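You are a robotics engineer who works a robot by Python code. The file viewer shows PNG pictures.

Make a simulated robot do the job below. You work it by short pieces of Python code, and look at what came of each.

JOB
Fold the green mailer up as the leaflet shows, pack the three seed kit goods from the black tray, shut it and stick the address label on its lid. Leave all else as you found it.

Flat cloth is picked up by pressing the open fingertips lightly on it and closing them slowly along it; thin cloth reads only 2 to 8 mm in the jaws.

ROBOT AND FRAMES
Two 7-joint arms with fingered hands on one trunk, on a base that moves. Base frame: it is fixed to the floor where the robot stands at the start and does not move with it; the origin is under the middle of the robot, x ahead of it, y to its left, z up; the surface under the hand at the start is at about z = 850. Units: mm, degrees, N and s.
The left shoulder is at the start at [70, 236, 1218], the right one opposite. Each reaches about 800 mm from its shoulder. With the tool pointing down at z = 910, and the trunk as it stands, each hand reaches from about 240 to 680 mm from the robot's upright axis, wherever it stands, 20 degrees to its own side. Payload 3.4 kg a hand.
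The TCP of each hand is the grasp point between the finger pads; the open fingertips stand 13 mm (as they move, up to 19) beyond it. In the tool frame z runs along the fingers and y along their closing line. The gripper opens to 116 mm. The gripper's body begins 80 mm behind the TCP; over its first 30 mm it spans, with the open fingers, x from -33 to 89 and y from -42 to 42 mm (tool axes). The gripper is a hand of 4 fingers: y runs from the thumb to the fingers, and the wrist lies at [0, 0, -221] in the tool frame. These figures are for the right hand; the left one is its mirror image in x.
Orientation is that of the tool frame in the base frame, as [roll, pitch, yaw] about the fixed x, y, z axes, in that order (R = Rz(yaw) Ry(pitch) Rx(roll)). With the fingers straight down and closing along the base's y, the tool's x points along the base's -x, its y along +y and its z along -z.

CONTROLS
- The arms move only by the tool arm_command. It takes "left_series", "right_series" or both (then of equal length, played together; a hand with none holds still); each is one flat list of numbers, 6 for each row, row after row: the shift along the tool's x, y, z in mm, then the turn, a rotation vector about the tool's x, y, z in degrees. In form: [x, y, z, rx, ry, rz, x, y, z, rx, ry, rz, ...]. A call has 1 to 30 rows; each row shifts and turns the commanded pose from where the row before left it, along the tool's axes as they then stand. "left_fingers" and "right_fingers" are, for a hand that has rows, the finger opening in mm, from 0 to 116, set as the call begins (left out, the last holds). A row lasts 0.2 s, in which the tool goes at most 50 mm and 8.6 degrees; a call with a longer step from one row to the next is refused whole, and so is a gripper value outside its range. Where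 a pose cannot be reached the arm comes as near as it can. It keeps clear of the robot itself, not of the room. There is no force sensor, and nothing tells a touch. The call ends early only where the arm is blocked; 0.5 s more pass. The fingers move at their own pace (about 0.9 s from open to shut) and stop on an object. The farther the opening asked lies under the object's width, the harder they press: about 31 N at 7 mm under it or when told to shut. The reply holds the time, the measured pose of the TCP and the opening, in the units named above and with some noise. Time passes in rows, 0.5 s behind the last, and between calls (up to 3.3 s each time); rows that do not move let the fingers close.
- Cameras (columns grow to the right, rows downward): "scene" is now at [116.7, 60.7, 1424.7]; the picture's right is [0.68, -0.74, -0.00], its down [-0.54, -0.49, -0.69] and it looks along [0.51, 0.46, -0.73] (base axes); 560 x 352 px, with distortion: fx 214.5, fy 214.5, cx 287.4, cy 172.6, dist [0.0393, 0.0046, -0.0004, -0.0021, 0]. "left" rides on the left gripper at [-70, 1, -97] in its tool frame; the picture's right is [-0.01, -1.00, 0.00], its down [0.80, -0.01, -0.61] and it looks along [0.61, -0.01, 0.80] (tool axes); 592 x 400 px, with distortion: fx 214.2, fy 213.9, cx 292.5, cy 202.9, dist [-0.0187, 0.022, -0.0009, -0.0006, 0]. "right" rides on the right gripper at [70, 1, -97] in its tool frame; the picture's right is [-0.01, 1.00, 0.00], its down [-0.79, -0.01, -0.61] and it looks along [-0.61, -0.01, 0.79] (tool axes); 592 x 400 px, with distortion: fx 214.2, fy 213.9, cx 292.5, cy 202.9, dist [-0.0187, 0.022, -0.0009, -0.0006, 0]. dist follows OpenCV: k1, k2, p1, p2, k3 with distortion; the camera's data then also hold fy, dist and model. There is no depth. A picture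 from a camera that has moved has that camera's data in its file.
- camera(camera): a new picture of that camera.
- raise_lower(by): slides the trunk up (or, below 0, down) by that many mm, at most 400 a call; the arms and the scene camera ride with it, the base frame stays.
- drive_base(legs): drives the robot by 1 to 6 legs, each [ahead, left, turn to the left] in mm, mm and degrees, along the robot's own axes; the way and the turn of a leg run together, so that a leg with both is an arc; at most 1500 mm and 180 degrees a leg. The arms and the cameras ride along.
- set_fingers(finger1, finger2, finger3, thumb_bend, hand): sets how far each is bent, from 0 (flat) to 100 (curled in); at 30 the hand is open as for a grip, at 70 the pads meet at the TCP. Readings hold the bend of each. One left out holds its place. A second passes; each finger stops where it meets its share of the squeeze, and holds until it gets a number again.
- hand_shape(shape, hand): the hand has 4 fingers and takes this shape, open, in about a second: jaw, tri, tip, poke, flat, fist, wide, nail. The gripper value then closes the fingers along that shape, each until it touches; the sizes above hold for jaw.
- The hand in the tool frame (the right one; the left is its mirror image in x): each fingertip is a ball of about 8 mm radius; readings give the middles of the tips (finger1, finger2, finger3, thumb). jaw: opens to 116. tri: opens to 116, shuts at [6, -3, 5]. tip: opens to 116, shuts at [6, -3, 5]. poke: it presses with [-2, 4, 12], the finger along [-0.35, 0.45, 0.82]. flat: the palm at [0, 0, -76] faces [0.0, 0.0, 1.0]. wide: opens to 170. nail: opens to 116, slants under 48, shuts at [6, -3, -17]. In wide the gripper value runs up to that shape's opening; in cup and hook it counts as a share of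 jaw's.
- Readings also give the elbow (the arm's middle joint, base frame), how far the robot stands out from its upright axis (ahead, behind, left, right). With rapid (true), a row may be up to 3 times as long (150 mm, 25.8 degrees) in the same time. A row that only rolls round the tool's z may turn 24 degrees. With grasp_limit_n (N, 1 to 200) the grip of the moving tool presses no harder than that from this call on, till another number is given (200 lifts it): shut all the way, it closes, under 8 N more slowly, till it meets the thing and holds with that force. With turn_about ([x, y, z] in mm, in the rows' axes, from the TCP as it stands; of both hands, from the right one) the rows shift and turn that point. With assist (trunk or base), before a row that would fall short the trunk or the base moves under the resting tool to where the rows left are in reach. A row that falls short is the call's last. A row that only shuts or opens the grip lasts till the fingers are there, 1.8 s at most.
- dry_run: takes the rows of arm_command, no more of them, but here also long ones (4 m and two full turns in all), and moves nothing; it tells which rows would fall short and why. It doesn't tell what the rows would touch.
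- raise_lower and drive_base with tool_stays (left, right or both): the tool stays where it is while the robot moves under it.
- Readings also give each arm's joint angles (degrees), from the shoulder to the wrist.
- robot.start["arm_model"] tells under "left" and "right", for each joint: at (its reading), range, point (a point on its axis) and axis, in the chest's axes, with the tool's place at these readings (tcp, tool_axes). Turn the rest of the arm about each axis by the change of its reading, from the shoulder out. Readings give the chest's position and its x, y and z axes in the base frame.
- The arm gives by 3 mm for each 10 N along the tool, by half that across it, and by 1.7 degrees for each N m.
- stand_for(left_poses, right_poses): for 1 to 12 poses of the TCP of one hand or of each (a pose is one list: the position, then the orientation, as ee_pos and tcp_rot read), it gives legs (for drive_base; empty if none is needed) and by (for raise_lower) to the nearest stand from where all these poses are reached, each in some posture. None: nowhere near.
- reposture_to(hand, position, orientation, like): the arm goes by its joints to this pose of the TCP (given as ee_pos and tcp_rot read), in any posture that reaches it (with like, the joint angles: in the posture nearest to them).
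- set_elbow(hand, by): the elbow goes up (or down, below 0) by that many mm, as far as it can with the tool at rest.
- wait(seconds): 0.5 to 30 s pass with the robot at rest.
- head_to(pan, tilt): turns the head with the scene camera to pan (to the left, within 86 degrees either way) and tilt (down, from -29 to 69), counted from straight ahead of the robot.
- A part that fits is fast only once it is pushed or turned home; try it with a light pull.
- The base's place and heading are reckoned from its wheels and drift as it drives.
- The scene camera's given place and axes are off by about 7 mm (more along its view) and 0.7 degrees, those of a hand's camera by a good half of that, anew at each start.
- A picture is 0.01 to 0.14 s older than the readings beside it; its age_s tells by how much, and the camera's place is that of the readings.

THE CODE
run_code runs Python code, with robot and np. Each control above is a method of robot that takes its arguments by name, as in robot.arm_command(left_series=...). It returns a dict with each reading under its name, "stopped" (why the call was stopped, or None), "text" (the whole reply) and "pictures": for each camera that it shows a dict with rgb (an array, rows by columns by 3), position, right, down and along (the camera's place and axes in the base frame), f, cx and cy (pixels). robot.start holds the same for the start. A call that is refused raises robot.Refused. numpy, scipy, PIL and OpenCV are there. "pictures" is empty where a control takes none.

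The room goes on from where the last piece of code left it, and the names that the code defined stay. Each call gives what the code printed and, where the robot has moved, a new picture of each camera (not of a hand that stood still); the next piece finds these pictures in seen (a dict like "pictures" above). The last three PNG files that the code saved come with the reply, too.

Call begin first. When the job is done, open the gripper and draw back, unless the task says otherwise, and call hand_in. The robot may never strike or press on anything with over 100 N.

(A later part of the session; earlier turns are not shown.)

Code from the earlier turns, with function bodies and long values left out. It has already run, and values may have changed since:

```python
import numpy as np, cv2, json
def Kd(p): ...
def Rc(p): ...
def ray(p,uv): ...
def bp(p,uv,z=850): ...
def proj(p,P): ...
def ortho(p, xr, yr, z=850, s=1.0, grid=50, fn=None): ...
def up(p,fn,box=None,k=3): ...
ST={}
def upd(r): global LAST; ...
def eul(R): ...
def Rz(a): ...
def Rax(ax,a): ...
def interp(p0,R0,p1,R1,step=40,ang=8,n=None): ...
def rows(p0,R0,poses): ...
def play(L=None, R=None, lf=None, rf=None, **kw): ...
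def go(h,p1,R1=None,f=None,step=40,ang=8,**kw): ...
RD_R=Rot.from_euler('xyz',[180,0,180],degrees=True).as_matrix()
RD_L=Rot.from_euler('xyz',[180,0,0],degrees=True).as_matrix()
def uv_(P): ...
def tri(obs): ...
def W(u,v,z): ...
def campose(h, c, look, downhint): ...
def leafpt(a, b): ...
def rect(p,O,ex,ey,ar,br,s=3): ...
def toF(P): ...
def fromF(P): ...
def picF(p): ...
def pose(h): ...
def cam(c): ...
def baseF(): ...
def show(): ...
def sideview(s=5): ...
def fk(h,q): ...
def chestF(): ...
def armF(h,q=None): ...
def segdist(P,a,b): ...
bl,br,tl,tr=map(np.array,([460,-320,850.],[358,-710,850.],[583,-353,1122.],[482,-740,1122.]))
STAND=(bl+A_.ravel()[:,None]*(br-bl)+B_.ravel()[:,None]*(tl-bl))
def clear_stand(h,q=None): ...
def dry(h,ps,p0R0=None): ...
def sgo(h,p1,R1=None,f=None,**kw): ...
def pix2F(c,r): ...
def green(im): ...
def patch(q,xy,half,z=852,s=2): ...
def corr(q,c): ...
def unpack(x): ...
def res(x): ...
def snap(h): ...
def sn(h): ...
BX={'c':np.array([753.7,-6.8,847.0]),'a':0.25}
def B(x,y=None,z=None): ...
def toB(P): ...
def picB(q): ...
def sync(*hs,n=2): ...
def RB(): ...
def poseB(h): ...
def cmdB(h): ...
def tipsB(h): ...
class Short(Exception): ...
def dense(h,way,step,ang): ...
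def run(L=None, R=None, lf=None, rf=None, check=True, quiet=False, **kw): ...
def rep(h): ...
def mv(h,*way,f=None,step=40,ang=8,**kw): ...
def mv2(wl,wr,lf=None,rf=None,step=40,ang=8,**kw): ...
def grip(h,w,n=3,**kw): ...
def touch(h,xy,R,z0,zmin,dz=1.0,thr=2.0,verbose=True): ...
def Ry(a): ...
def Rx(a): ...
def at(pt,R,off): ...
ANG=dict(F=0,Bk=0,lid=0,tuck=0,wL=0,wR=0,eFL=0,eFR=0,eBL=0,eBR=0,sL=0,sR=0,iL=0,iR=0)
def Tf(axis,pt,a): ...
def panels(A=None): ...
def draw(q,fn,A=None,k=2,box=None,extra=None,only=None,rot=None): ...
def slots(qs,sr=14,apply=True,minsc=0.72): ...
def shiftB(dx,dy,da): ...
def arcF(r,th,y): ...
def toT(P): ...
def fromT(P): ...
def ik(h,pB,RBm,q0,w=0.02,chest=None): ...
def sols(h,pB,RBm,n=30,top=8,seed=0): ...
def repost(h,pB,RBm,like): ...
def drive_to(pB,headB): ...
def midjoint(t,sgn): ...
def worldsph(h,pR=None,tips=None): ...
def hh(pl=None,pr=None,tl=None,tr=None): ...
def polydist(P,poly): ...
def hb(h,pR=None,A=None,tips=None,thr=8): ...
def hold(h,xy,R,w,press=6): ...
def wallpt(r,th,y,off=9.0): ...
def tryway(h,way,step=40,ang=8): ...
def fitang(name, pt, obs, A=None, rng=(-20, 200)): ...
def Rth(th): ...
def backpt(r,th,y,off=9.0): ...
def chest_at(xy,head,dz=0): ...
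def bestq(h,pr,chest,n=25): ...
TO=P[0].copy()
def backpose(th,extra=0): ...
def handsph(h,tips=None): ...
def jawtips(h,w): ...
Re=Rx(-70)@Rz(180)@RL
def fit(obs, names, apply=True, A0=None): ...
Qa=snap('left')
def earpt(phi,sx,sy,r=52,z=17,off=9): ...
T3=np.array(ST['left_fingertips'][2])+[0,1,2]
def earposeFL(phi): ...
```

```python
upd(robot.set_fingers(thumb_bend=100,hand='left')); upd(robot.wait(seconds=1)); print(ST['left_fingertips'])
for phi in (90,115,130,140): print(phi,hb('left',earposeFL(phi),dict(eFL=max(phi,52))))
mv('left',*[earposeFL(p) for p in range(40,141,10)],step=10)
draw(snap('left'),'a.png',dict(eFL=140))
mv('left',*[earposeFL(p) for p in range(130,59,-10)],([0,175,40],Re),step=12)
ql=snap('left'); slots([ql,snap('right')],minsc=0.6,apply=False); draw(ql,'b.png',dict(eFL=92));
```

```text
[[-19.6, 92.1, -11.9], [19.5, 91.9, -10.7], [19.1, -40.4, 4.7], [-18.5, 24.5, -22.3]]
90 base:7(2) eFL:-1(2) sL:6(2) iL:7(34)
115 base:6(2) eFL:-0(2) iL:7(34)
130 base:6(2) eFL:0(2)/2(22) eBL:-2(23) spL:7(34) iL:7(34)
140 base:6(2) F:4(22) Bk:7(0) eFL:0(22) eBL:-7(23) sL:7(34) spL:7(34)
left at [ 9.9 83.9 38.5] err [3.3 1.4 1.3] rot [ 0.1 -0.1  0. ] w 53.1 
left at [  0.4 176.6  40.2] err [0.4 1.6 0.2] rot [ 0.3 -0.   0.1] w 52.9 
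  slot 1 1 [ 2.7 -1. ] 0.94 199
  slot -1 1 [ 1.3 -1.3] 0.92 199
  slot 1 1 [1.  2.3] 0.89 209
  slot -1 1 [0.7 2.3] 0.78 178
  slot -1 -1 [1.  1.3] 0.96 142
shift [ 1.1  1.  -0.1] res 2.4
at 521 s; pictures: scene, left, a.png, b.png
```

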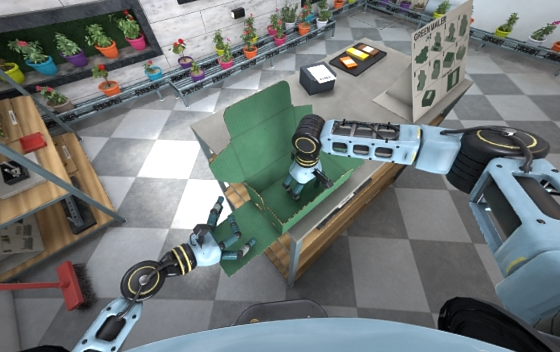

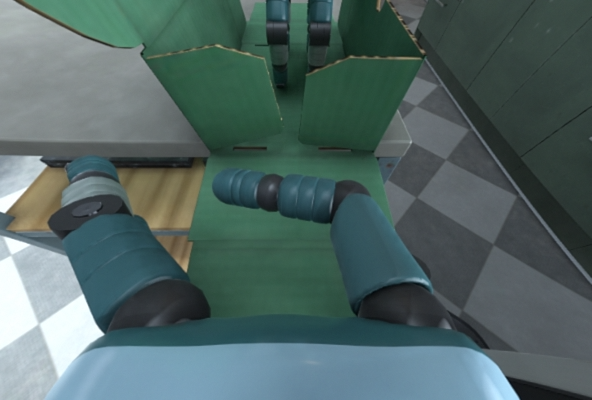

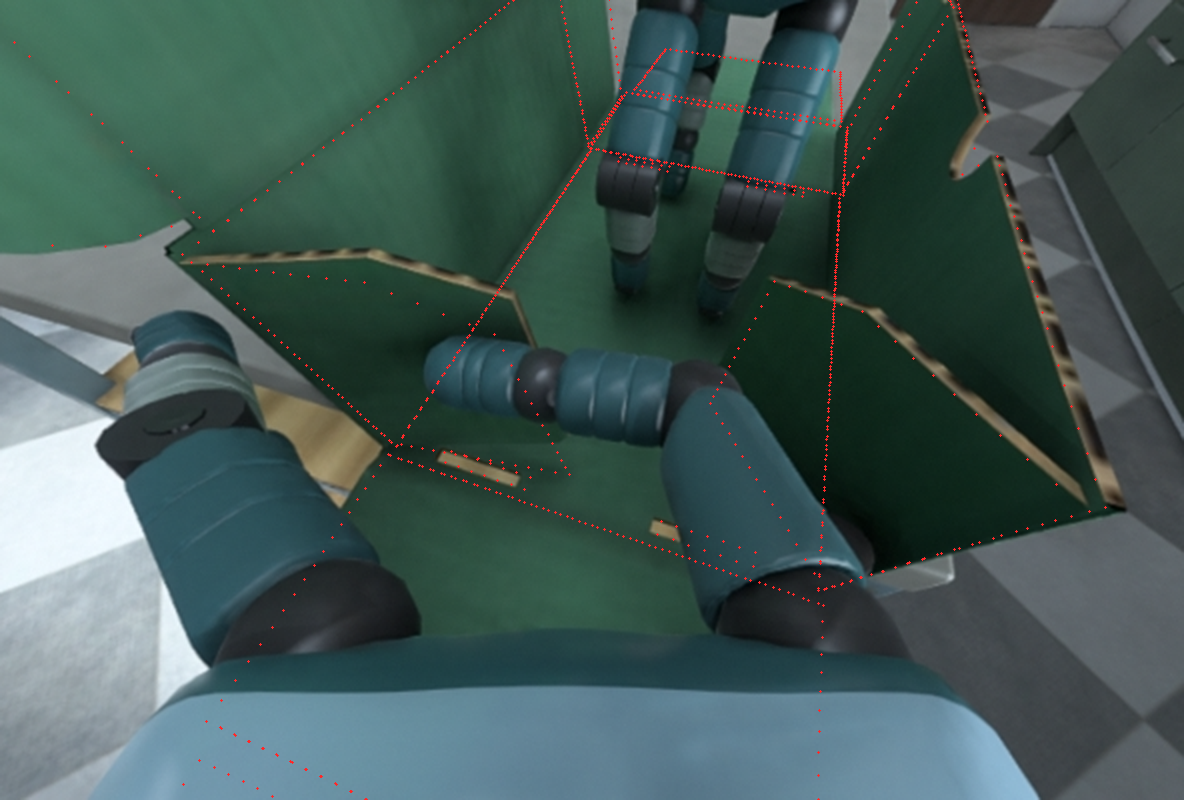

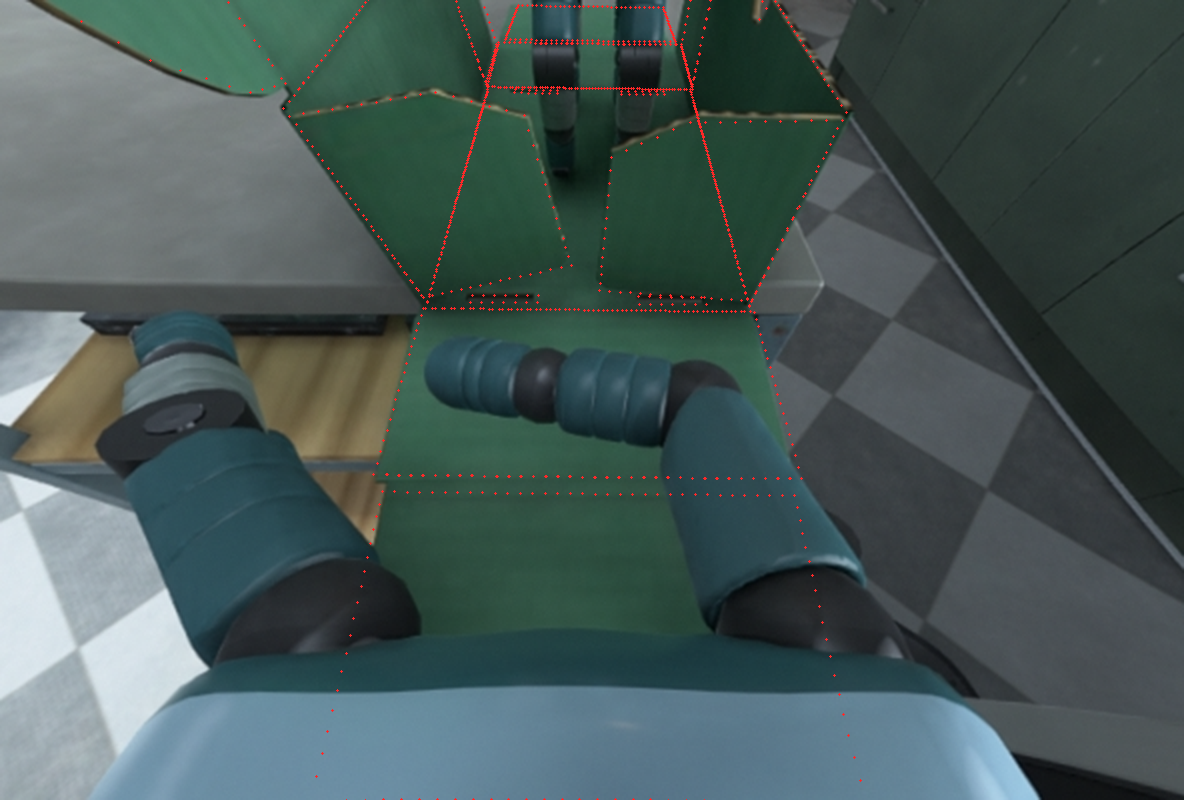

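```python
ANG['eFL']=92; shiftB(1,0.5,0)
fit([(Qa,'Bk',1,np.array([97,353])/2),(Qa,'eBL',2,np.array([454,226])/2),(Qa,'eBL',3,np.array([340,234])/2),(Qa,'eBL',1,np.array([512,358])/2)],['Bk','eBL'],apply=False,A0=dict(eBL=135))
mv('left',([10,230,60],Re),([60,280,90],backpose(90)[1]),step=25)
upd(robot.hand_shape(shape='jaw',hand='left')); grip('left',0,n=5,grasp_limit_n=10)
def bpose(th,y=70,r=60):
    R=backpose(88)[1]; return at(backpt(r,th,y),R,[19,0,6.5])
p,R=bpose(60)
way=[(p+[10,150,25],R),(p+[0,0,12],R),bpose(72)]
print([hb('left',w) for w in way])
mv('left',*way,step=25); sync('left')
mv('left',*[bpose(t) for t in range(76,97,4)],step=6)
qa=snap('left'); draw(qa,'a.png',dict(Bk=92))
mv('left',*[bpose(t) for t in range(92,71,-4)],step=6)
ql=snap('left'); draw(ql,'b.png',dict(Bk=77)); draw(snap('scene'),'c.png',dict(Bk=77),k=4,box=(150,60,400,290));
```

```text
box {'c': array([672.6, 182.2, 847. ]), 'a': np.float64(-16.13296921379411)}
{'Bk': 79.7, 'eBL': 137.9} res [ 0.2 -0.5 -5.  -1.5  0.4  0.5  1.   1.3]
left at [ 60.4 280.8  91.5] err [0.4 0.8 1.5] rot [ 0.1 -0.2 -0. ] w 52.9 
left at [ 60.4 281.   91.5] err [0.4 1.  1.5] rot [ 0.1 -0.2 -0. ] w 0.0 
['', '', 'Bk:5(2) table:6(20)']
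left at [118.4  70.   55.1] err [0.8 1.9 1.6] rot [ 0.4 -0.2  0.1] w 0.0 
left at [96.1 67.6 58.2] err [ 3.  -0.5 -1.6] rot [-0.1  0.   0.2] w 0.0 
left at [116.6  67.1  53.3] err [-0.9 -0.9 -0.2] rot [-0.1  0.1  0. ] w 0.0
at 539 s; pictures: scene, left, a.png, b.png, c.png
```

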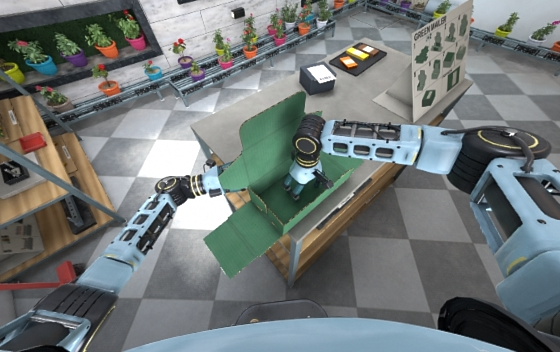

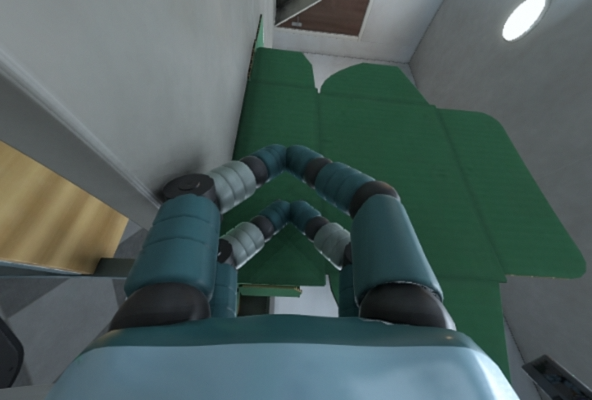

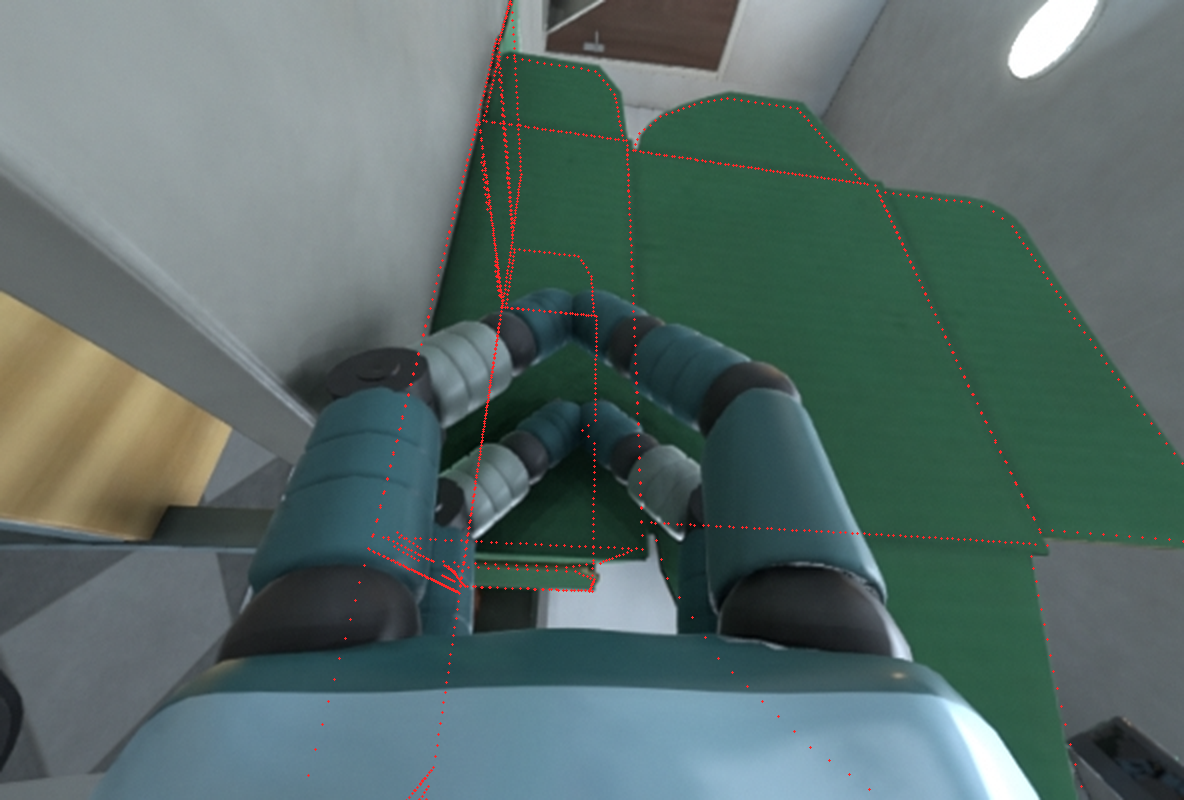

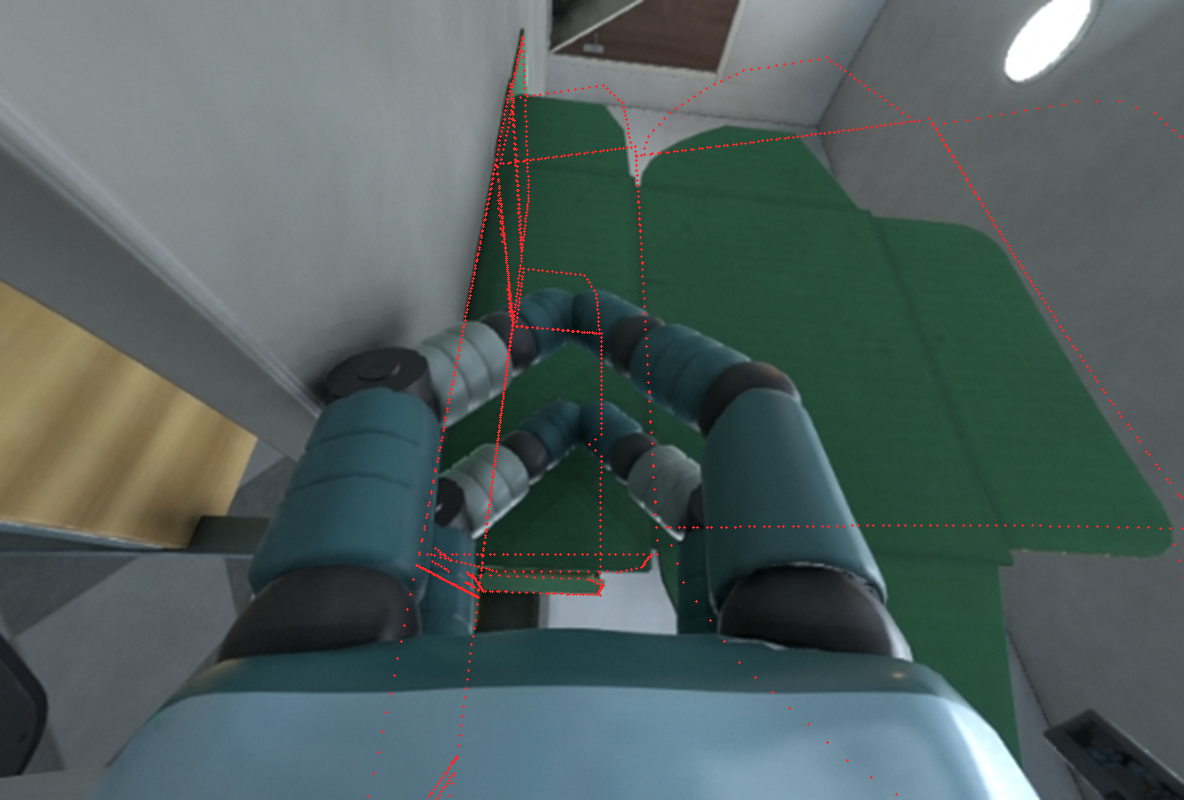

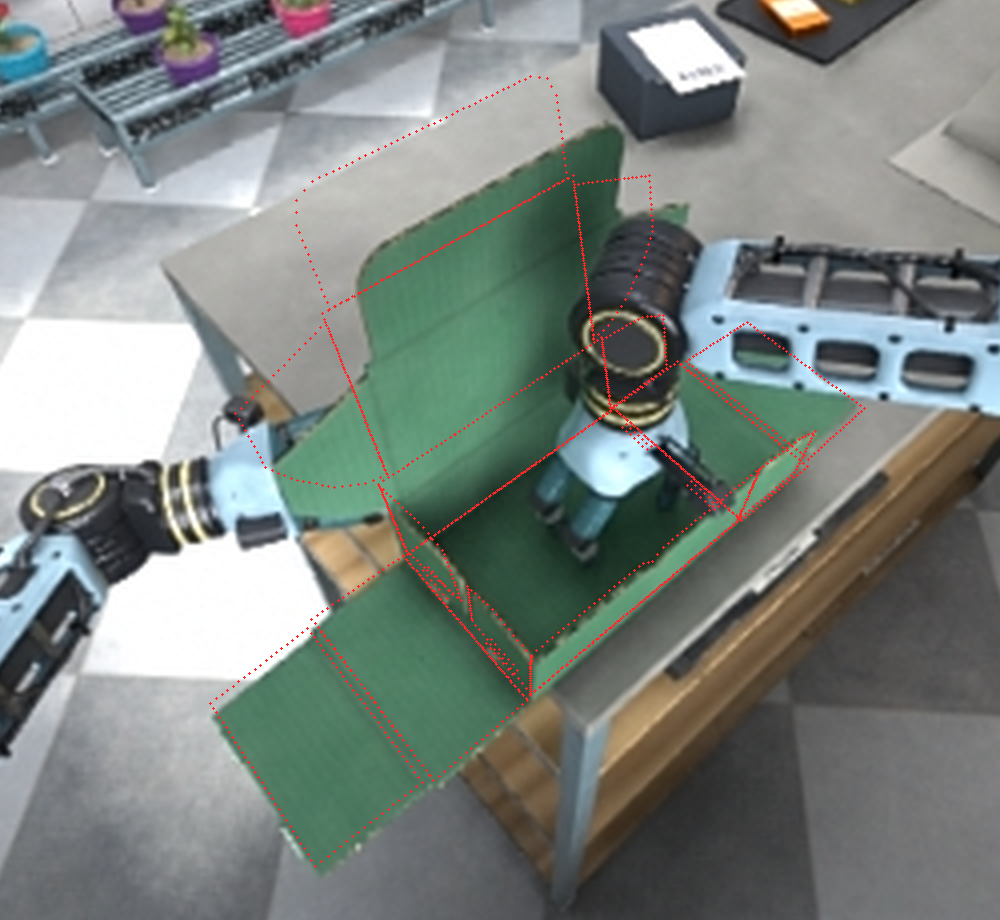

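```python
ANG['Bk']=91
p,R=cmdB('left'); mv('left',(p+[15,60,15],None),(p+[25,200,70],None),step=25)
p,R=cmdB('right'); mv('right',(p+[-4,0,30],None),(p+[-6,0,115],None),([-110,-60,170],RD_R),step=25)
Rer=Rx(65)@Rz(-90)@RD_R; print(Rer)
for xy,hd in(([-400,0],0),([-420,-50],12)):
    chest=chest_at(xy,hd,0); c0=chestF
    for pr in(([-35,-215,40],Rer),([35,-150,40],Rer),([0,-80,40],Rer)):
        o=bestq('right',pr,chest,12)
        for m,q in o[:2]:
            p_,R_,pts=fk('right',q); pts=pts@chest[1].T+chest[0]
            print(xy,pr[0],round(m),np.round(q),'stand',round(min(segdist(STAND,pts[1],pts[3]).min()-60,segdist(STAND,pts[3],pts[5]).min()-55)))
print(toB(tl),toB(bl))
```

```text
left at [144.  266.8 122.3] err [ 1.5 -1.2 -1.2] rot [-0.1  0.   0.2] w 0.0 
right at [-111.7  -61.2  168.9] err [-1.7 -1.2 -1.1] rot [ 0.4 -0.4  0. ] w 60.0 stand 449
[[-0.   1.   0. ]
 [ 0.4 -0.   0.9]
 [ 0.9  0.  -0.4]]
Traceback (most recent call last):
  File "code85", line 11, in <module>
    p_,R_,pts=fk('right',q); pts=pts@chest[1].T+chest[0]
    ^^^^^^^^^
ValueError: too many values to unpack (expected 3)
at 545 s; pictures: scene, right, left
```

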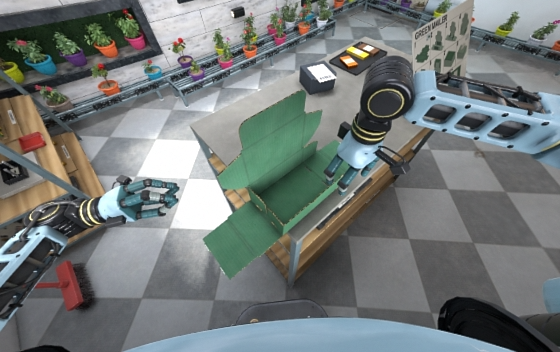

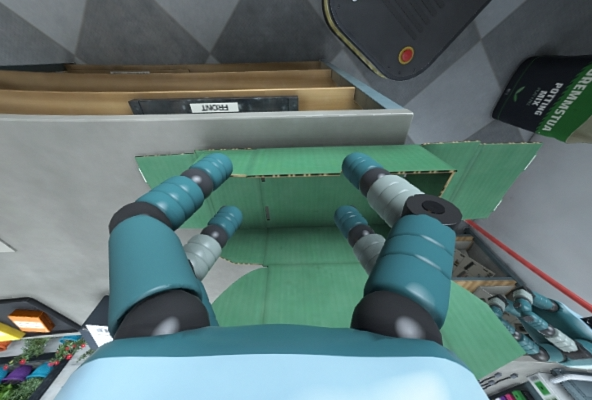

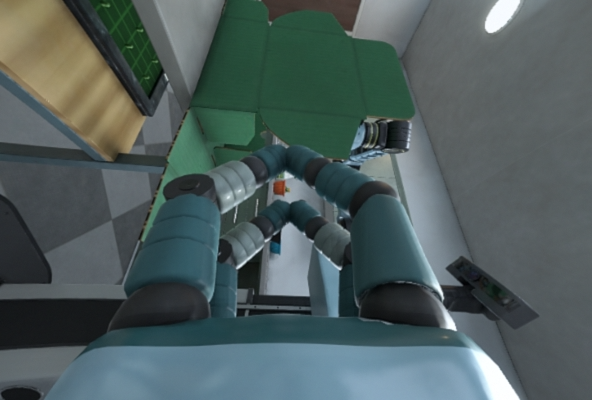

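```python
def standq(h,q,chest):
    p_,R_,pts,_=fk(h,q); pts=pts@chest[1].T+chest[0]
    return round(min(segdist(STAND,pts[1],pts[3]).min()-60,segdist(STAND,pts[3],pts[5]).min()-55))
for xy,hd in(([-400,0],0),([-420,-50],12)):
    chest=chest_at(xy,hd,0)
    for pr in(([-35,-215,40],Rer),([35,-150,40],Rer),([0,-80,40],Rer)):
        o=bestq('right',pr,chest,12)
        for m,q in o[:3]: print(xy,pr[0],round(m),np.round(q),'stand',standq('right',q,chest))
print(toB(tl),toB(bl))
```

```text
[-400, 0] [-35, -215, 40] 23 [ 11.  73. -43.  99. 141. -60. -17.] stand 73
[-400, 0] [-35, -215, 40] 21 [ 59.  77. -98.  99. -22.  54. 151.] stand 73
[-400, 0] [-35, -215, 40] 14 [ 32.  77. -68.  99. 150. -57. -23.] stand 73
[-400, 0] [35, -150, 40] 37 [ 26.  55. -47.  89. 127. -62.  -3.] stand 113
[-400, 0] [35, -150, 40] 35 [ 28.  56. -50.  89. 129. -61.  -4.] stand 112
[-400, 0] [35, -150, 40] 30 [ 33.  58. -58.  89. 134. -58.  -7.] stand 110
[-400, 0] [0, -80, 40] 43 [ 19.  51. -44. 101. 115. -54.   7.] stand 165
[-400, 0] [0, -80, 40] 41 [ 27.  55. -55. 101. 123. -48.   4.] stand 160
[-400, 0] [0, -80, 40] 38 [ 30.  56. -60. 101. 126. -47.   2.] stand 158
[-420, -50] [-35, -215, 40] 29 [  70.   88. -116.  108.  -12.   45.  143.] stand 71
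[-420, -50] [-35, -215, 40] 28 [  73.   88. -119.  108.  -12.   45.  143.] stand 71
[-420, -50] [-35, -215, 40] 28 [ 44.  88. -89. 108. -13.  45. 144.] stand 71
[-420, -50] [35, -150, 40] 26 [ 15.  67. -44.  98. 138. -49.  -7.] stand 94
[-420, -50] [35, -150, 40] 25 [  77.   71. -119.   98.   -5.   41.  147.] stand 93
[-420, -50] [35, -150, 40] 17 [  86.   69. -130.   98.    2.   40.  142.] stand 94
[-420, -50] [0, -80, 40] 36 [ 19.  64. -51. 108. 128. -36.   3.] stand 134
[-420, -50] [0, -80, 40] 32 [ 23.  66. -57. 108. 132. -35.   0.] stand 132
[-420, -50] [0, -80, 40] 31 [ 25.  66. -59. 108. 133. -34.  -1.] stand 132
[  62.6 -539.1  275. ] [ -64.7 -541.6    3. ]
at 545 s; pictures: none, as the robot has not moved
```

```python
def robB(x,y,z):
    b,hd=baseF(); P=np.r_[b+Rz(hd)[:2,:2]@[x,y],847+z]; return toB(P)
def robR(R):
    b,hd=baseF(); return Rz(hd-BX['a'])@R
print(cmdB('left')[0],robB(340,260,200),robB(340,-260,200),toF(ST['chest position'])[2]-847)
upd(robot.raise_lower(by=130)); sync('left','right')
zc=toF(ST['chest position'])[2]-847
mv('right',(robB(350,-240,zc-170),robR(RD_R)))
w=[(robB(370,290,zc-170),robR(Rz(-30)@RD_L))]
t=tryway('left',w); print(t)
if 'every' in t: mv('left',*w)
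else:
    q,e,m=ik('left',*w[0],[90,60,-80,115,-80,95,110]); print(q,e,m); repost('left',*w[0],q)
show()
```

```text
[142.5 268.  123.5] [105.4 325.7 200. ] [-196.3  -97.8  200. ] 371.29999999999995
right at [-177.8  -86.2  333.7] err [-1.3  1.1  1.5] rot [-0.2  0.2 -0.2] w 60.0 stand 479
left hand would fall short: row 11, 12, 13, 14, 15, 16 (row 11: joint 1, 4 at its end (1 is at the shoulder); short by 5.0 mm and 7.0 degrees; another posture of the arm reaches the last pose; with assist the robot looks for a place from which the rows are in reach)
[ 90.5  79.6 -80.2 127.5 -83.5  98.  108.7] 0.003670236422935516 16.453214909626197
left [ 906.   462.1 1179.7] [179.7   0.1 -81.5] 0.0 [79.3, 79.5, -69.8, 128.5, -85.2, 98.6, 109.5] elbow [ 934.8  761.5 1352.1]
right [ 478.   148.9 1180.7] [-179.7   -0.1  128.3] 60.0 [88.1, 72.5, -78.3, 134.0, 96.2, -97.8, -28.4] elbow [ 176.   127.  1358.7]
base (array([449.5, 570.8]), -51.60000000000002) chest [ 452.8  568.5 1356.9] t 554.8
left [ 906.   462.1 1179.7] [179.7   0.1 -81.5] 0.0 [79.3, 79.5, -69.8, 128.5, -85.2, 98.6, 109.5] elbow [ 934.8  761.5 1352.1]
right [ 478.   148.9 1180.7] [-179.7   -0.1  128.3] 60.0 [88.1, 72.5, -78.3, 134.0, 96.2, -97.8, -28.4] elbow [ 176.   127.  1358.7]
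base (array([449.5, 570.8]), -51.60000000000002) chest [ 452.8  568.5 1356.9] t 554.8
at 555 s; pictures: scene, right, left
```

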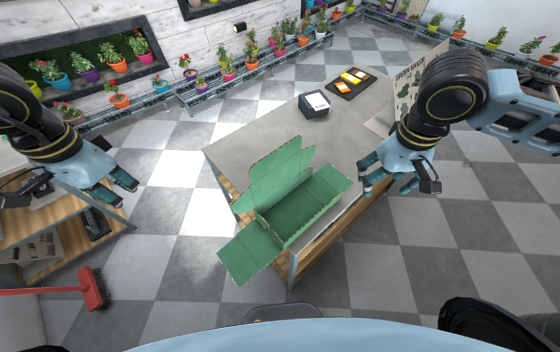

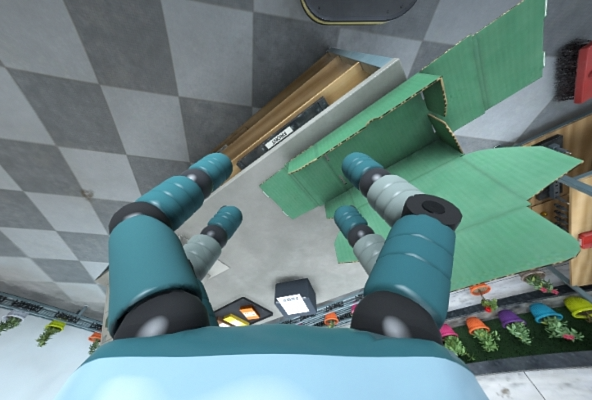

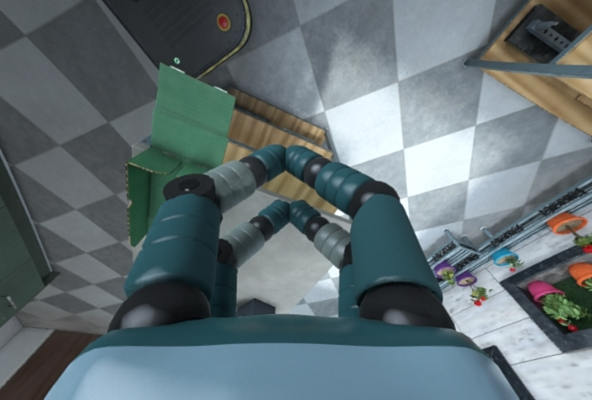

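```python
drive_to([-440,300],0); drive_to([-405,0],0)
upd(robot.head_to(pan=0,tilt=60))
upd(robot.raise_lower(by=-80)); sync('left','right')
print(cmdB('left')[0],cmdB('right')[0])
mv('left',([-40,120,230],RD_L),([-30,25,170],RD_L),f=60)
ql=snap('left'); slots([ql,snap('right')],sr=18,minsc=0.75)
draw(ql,'a.png'); draw(snap('scene'),'b.png',k=4,box=(150,60,450,290));
```

```text
base in B [-438.5  301.1] 0.4329692137940917
base in B [-408.9    4.2] 0.4329692137940917
[-40.2 294.6 252.7] [ -53.4 -236.6  252.8]
left at [-28.6  25.  167.7] err [ 1.4  0.  -2.3] rot [0.2 0.2 0.1] w 59.9 
  slot -1 1 [-2.3  3.7] 0.78 279
  slot -1 -1 [3.3 4. ] 0.95 297
  slot -1 -1 [3.3 2.7] 0.9 383
shift [0.5 4.5 1.6] res 0.9
box {'c': array([674.4, 186.5, 847. ]), 'a': np.float64(-14.532803001746196)}
at 569 s; pictures: scene, right, left, a.png, b.png
```

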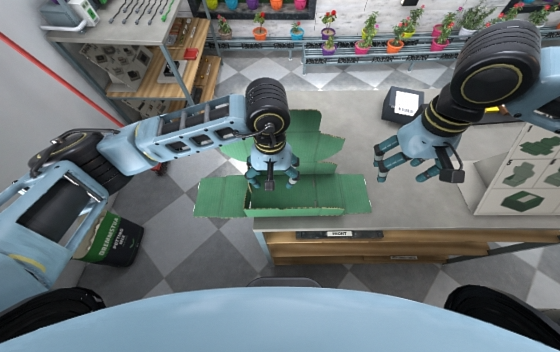

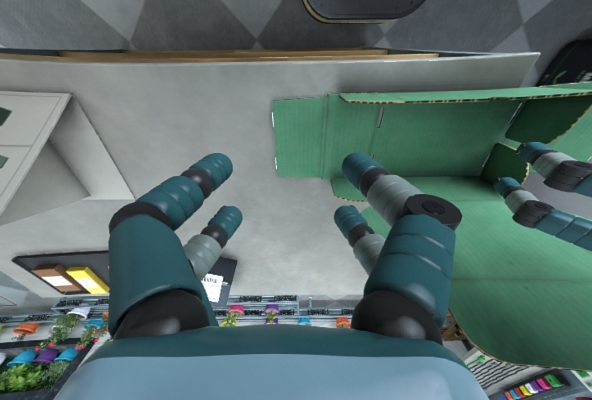

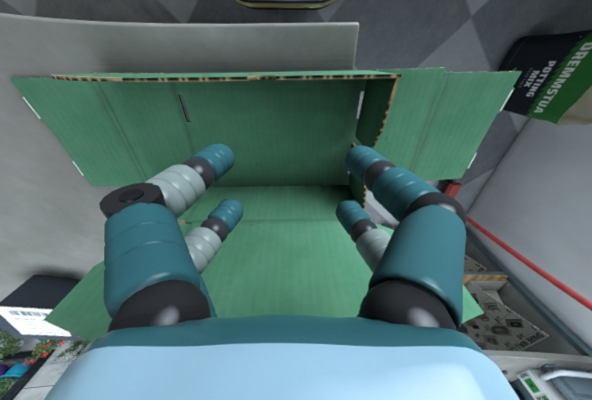

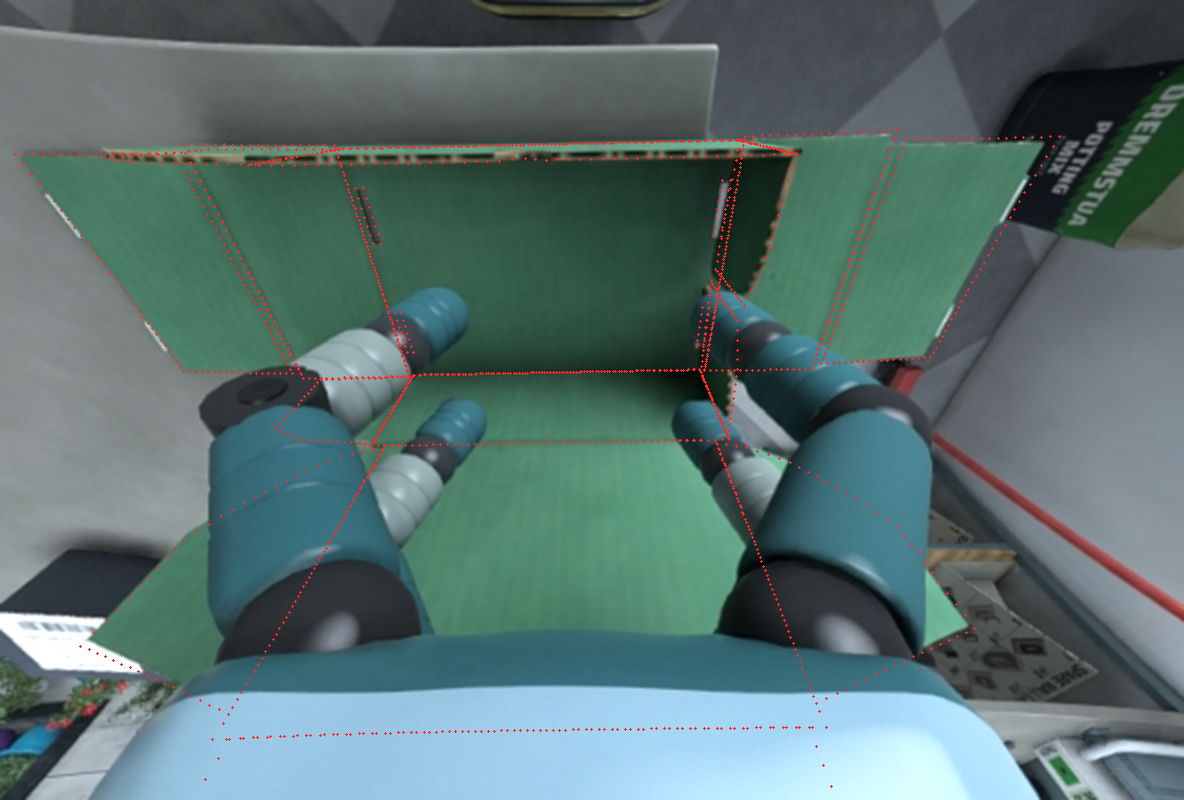

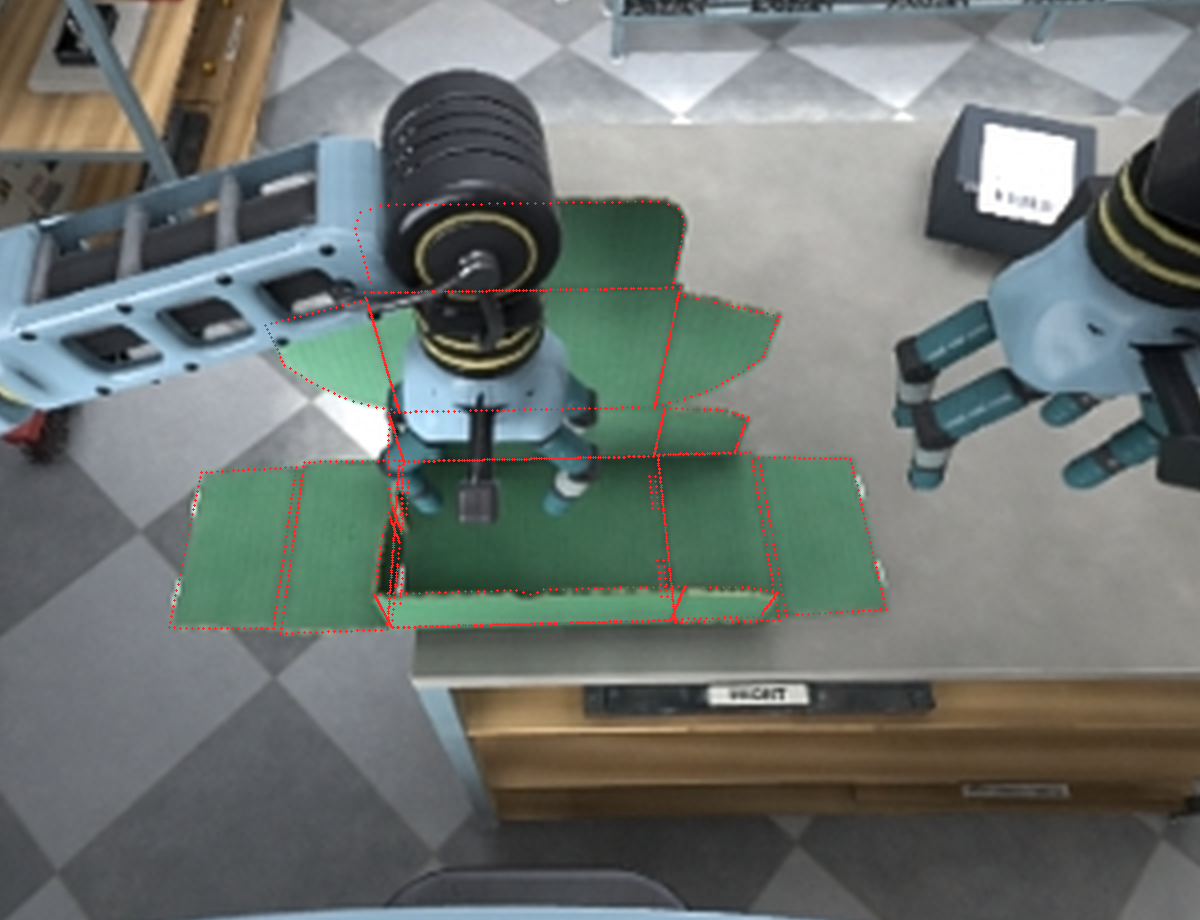

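```python
P=bp(ql,[[358.5,22]],847); print(toB(P),toB(TO)); TO=P[0].copy()
mv('left',([-8,22,110],RD_L),f=56); mv('left',([-8,22,45],RD_L),step=20); sync('left'); mv('left',([-8,22,24],RD_L),([-8,22,12],RD_L),step=8)
w=[([-40,-215,160],Rz(-45)@RD_R),([-35,-205,125],Rer)]
print(tryway('right',w+[([-35,-205,40],Rer),([0,-80,40],Rer)]))
print([ (hb('right',x),hh(None,x)) for x in dense('right',w,60,20)])
```

```text
[[-109.5   87.3    0. ]] [-112.8   85.7    0. ]
left at [ -6.9  22.6 109.6] err [ 1.1  0.6 -0.4] rot [0.2 0.1 0. ] w 55.8 
left at [-6.3 22.5 44.1] err [ 1.7  0.5 -0.9] rot [0.2 0.1 0. ] w 55.8 
left at [-9.2 22.  19.7] err [-1.2 -0.   7.7] rot [ 0.1 -0.3  0. ] w 55.8 
every row is in reach
[('', (140, 32, 20)), ('', (127, 32, 20)), ('', (122, 32, 33)), ('', (136, 32, 33)), ('', (151, 30, 0)), ('', (156, 30, 0)), ('', (163, 30, 0))]
at 575 s; pictures: scene, left
```

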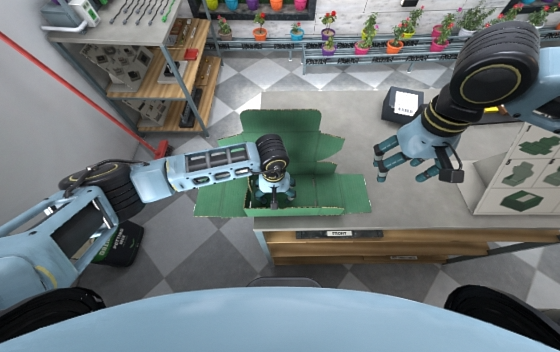

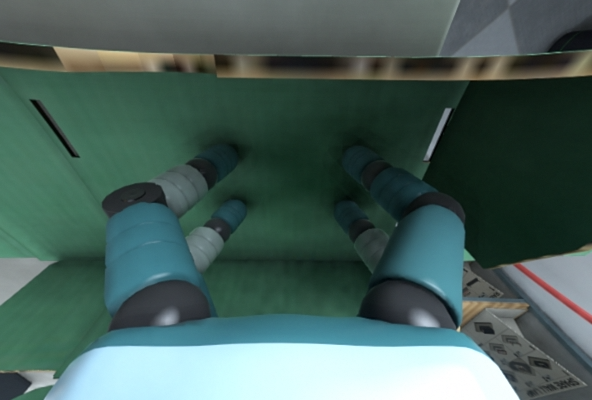

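```python
mv('right',([-45,-200,190],Rz(-45)@RD_R),f=116,step=25)
mv('right',([-40,-175,160],Rx(30)@Rz(-90)@RD_R),step=25)
assert clear_stand('right')>40
mv('right',([-35,-160,120],Rer),step=25)
assert clear_stand('right')>40
print([hb('right',x) for x in dense('right',[([-35,-156,39],Rer)],15,20)])
mv('right',([-35,-157,60],Rer),step=20); sync('right'); mv('right',([-35,-157,39],Rer),step=10)
print(tipsB('right')); show(); qr=snap('right'); draw(qr,'a.png');
```

```text
right at [ -48.2 -199.   190.6] err [-3.2  1.   0.6] rot [ 0.3 -0.1  0. ] w 115.7 stand 230
right at [ -40.7 -173.7  159.6] err [-0.7  1.3 -0.4] rot [ 0.1 -0.2 -0.2] w 115.7 stand 212
right at [ -35.5 -157.7  120.4] err [-0.5  2.3  0.4] rot [0.1 0.1 0. ] w 115.7 stand 133
['', '', '', '', '', 'sR:7(1)']
right at [ -35.7 -155.2   60.4] err [-0.7  1.8  0.4] rot [ 0.2  0.  -0.1] w 115.7 stand 127
right at [ -34.6 -157.6   38. ] err [ 0.4 -0.6 -1. ] rot [ 0.2  0.  -0.1] w 115.7 stand 122
[[  30.8 -145.    53. ]
 [  31.5 -161.4   17.5]
 [-100.8 -161.    18.4]
 [-100.8 -145.    53.3]]
left [671.5 209.6 865.6] [180.    0.  -14.7] 56.3 [52.6, 20.6, -82.0, 95.1, -125.3, 87.0, 164.0] elbow [ 641.   512.  1120.1]
right [601.3  42.5 885. ] [-179.9  -65.2   75.3] 115.7 [38.6, 63.9, -80.8, 91.4, 149.8, -49.8, -26.9] elbow [ 315.3 -199.9 1169.5]
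base (array([281. , 299.9]), -15.700000000000017) chest [ 285.5  293.7 1276.7] t 585.0
at 585 s; pictures: scene, right, a.png
```

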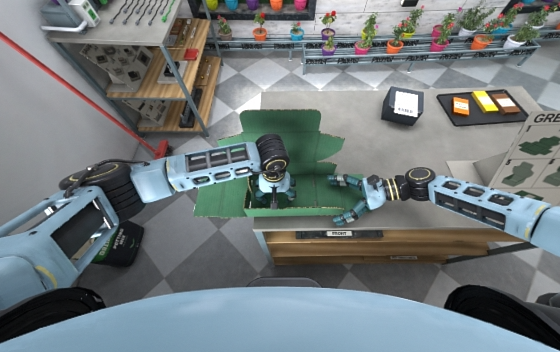

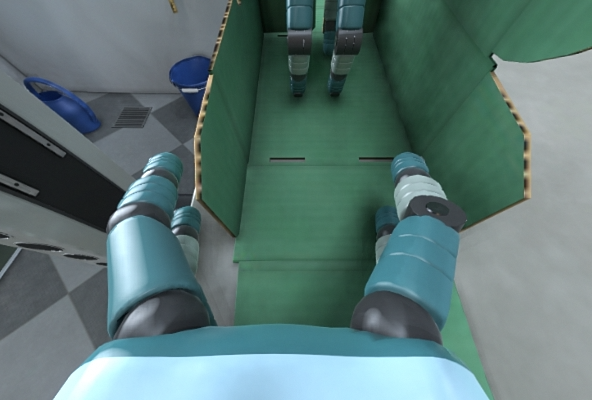

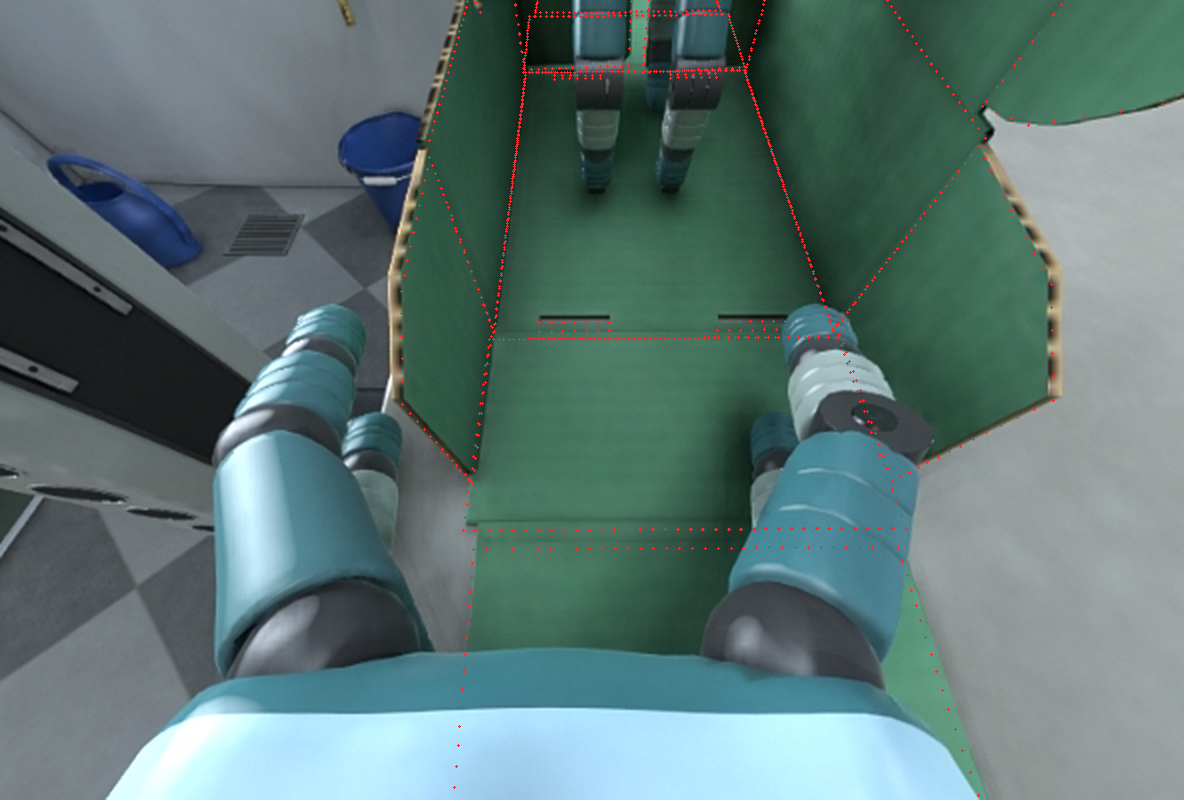

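```python
shiftB(0,2.5,0)
def E(x,y): return ([x,y,40],Rer)
mv('right',E(-12,-158),step=6)
mv('right',E(-10,-157),E(-8,-156),E(-8,-156),f=80,grasp_limit_n=20)
mv('right',E(-5,-153),E(-2,-149),E(0,-146),f=46)
mv('right',E(0,-122),step=6); print(tipsB('right'))
draw(snap('right'),'a.png',dict(eFR=90))
mv('right',E(0,-165),E(5,-203),step=12)
mv('right',E(20,-203),E(33,-203),f=116,step=8); assert clear_stand('right')>30
mv('right',E(33,-158),step=8)
draw(snap('right'),'b.png',dict(eFR=58));
```

```text
box {'c': array([675. , 188.9, 847. ]), 'a': np.float64(-14.532803001746196)}
right at [ -12.8 -159.5   39.9] err [-0.8 -1.5 -0.1] rot [ 0.2  0.  -0.1] w 115.7 stand 118
right at [  -8.  -156.6   39.9] err [-0.  -0.6 -0.1] rot [0.2 0.1 0. ] w 62.0 stand 118
right at [  -0.4 -146.8   41. ] err [-0.4 -0.8  1. ] rot [0.2 0.  0.1] w 45.8 stand 124
right at [  -0.5 -123.1   40. ] err [-0.5 -1.1  0. ] rot [0.2 0.1 0. ] w 45.5 stand 140
[[  30.6 -111.8   54.9]
 [  30.1 -125.9   20.7]
 [ -31.6 -126.7   21.1]
 [ -31.7 -111.1   54.9]]
right at [   4.4 -201.8   40.5] err [-0.6  1.2  0.5] rot [ 0.2  0.  -0.1] w 46.3 stand 79
right at [  33.8 -202.8   40.5] err [0.8 0.2 0.5] rot [ 0.2  0.  -0.1] w 115.8 stand 79
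right at [  33.3 -157.8   40.7] err [0.3 0.2 0.7] rot [ 0.1 -0.  -0.2] w 115.8 stand 113
at 597 s; pictures: scene, right, a.png, b.png
```

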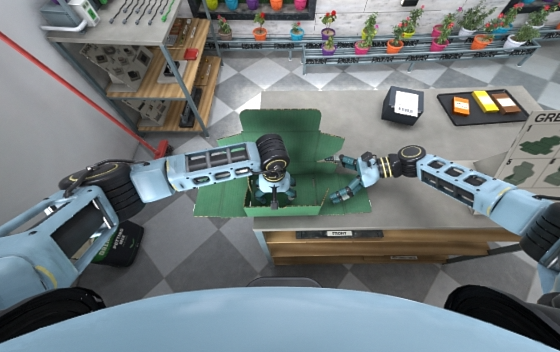

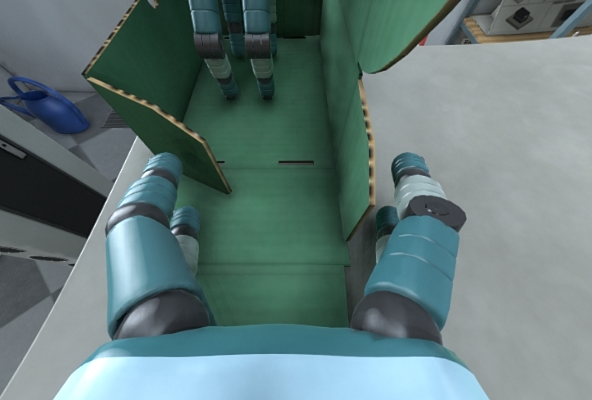

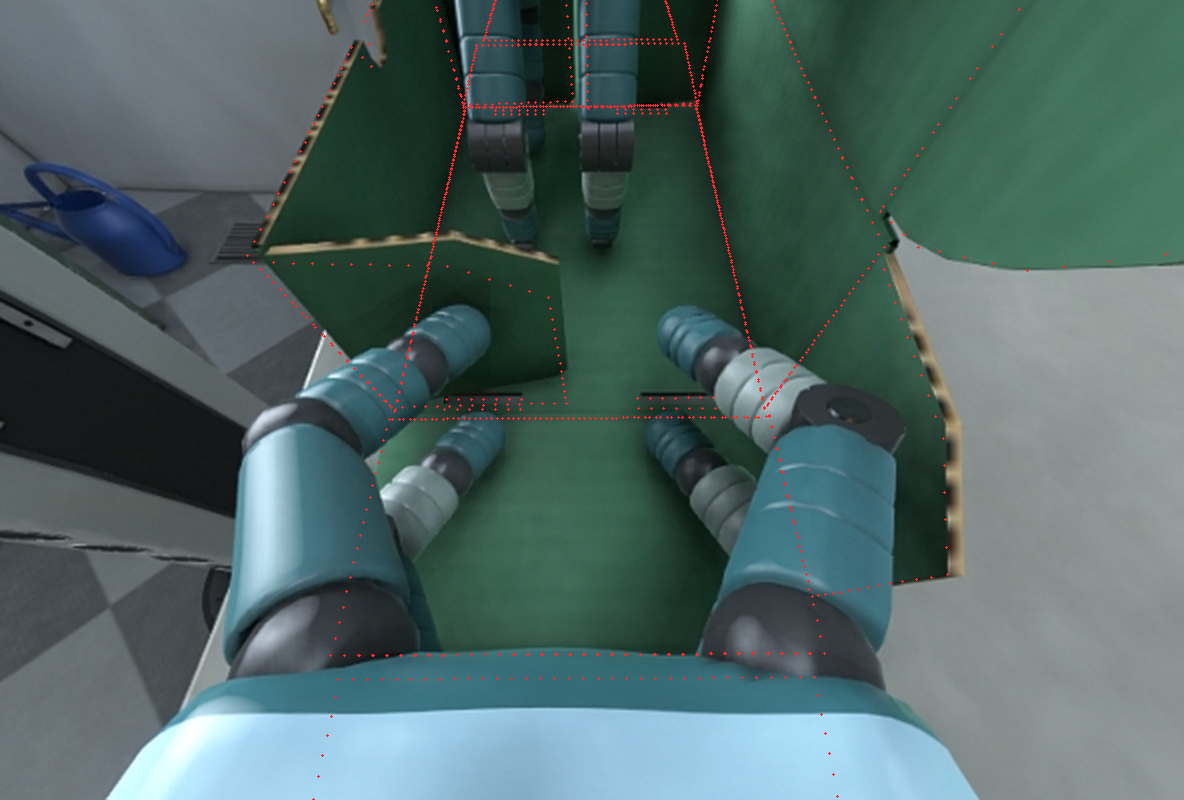

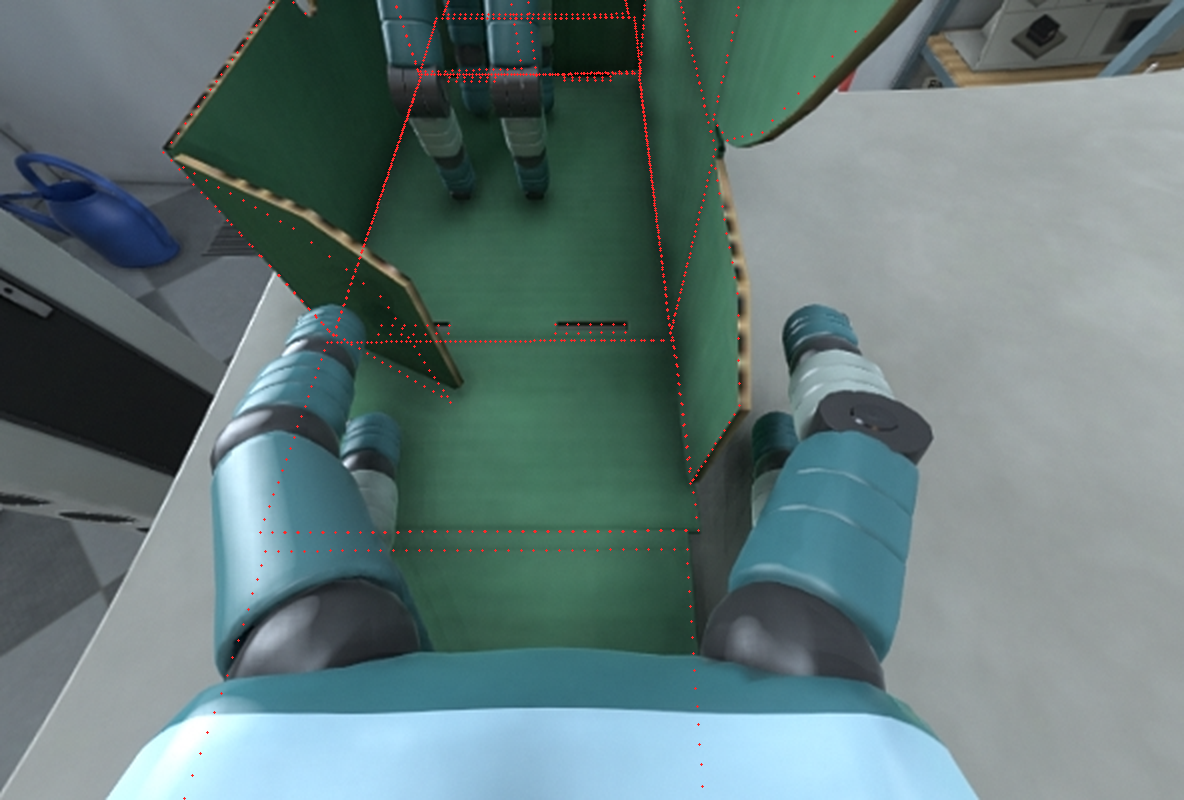

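```python
import inspect
print(ANG,BX)
rep('left');rep('right')
q=snap('scene'); up(q,'a.png',None,2) if False else None
```

```text
{'F': 88.1, 'Bk': 91, 'lid': 0.5, 'tuck': 0, 'wL': 0, 'wR': 0, 'eFL': 92, 'eFR': 0, 'eBL': 92.5, 'eBR': 0, 'sL': 0, 'sR': 0, 'iL': 0, 'iR': 0} {'c': array([675. , 188.9, 847. ]), 'a': np.float64(-14.532803001746196)}
left at [-7.3 18.7 19.1] err [ 0.7 -0.8  7.1] rot [ 0.1 -0.3 -0.1] w 57.3 
right at [  33.3 -157.8   40.7] err [0.3 0.2 0.7] rot [ 0.1 -0.  -0.2] w 115.8 stand 113
at 597 s; pictures: none, as the robot has not moved
```

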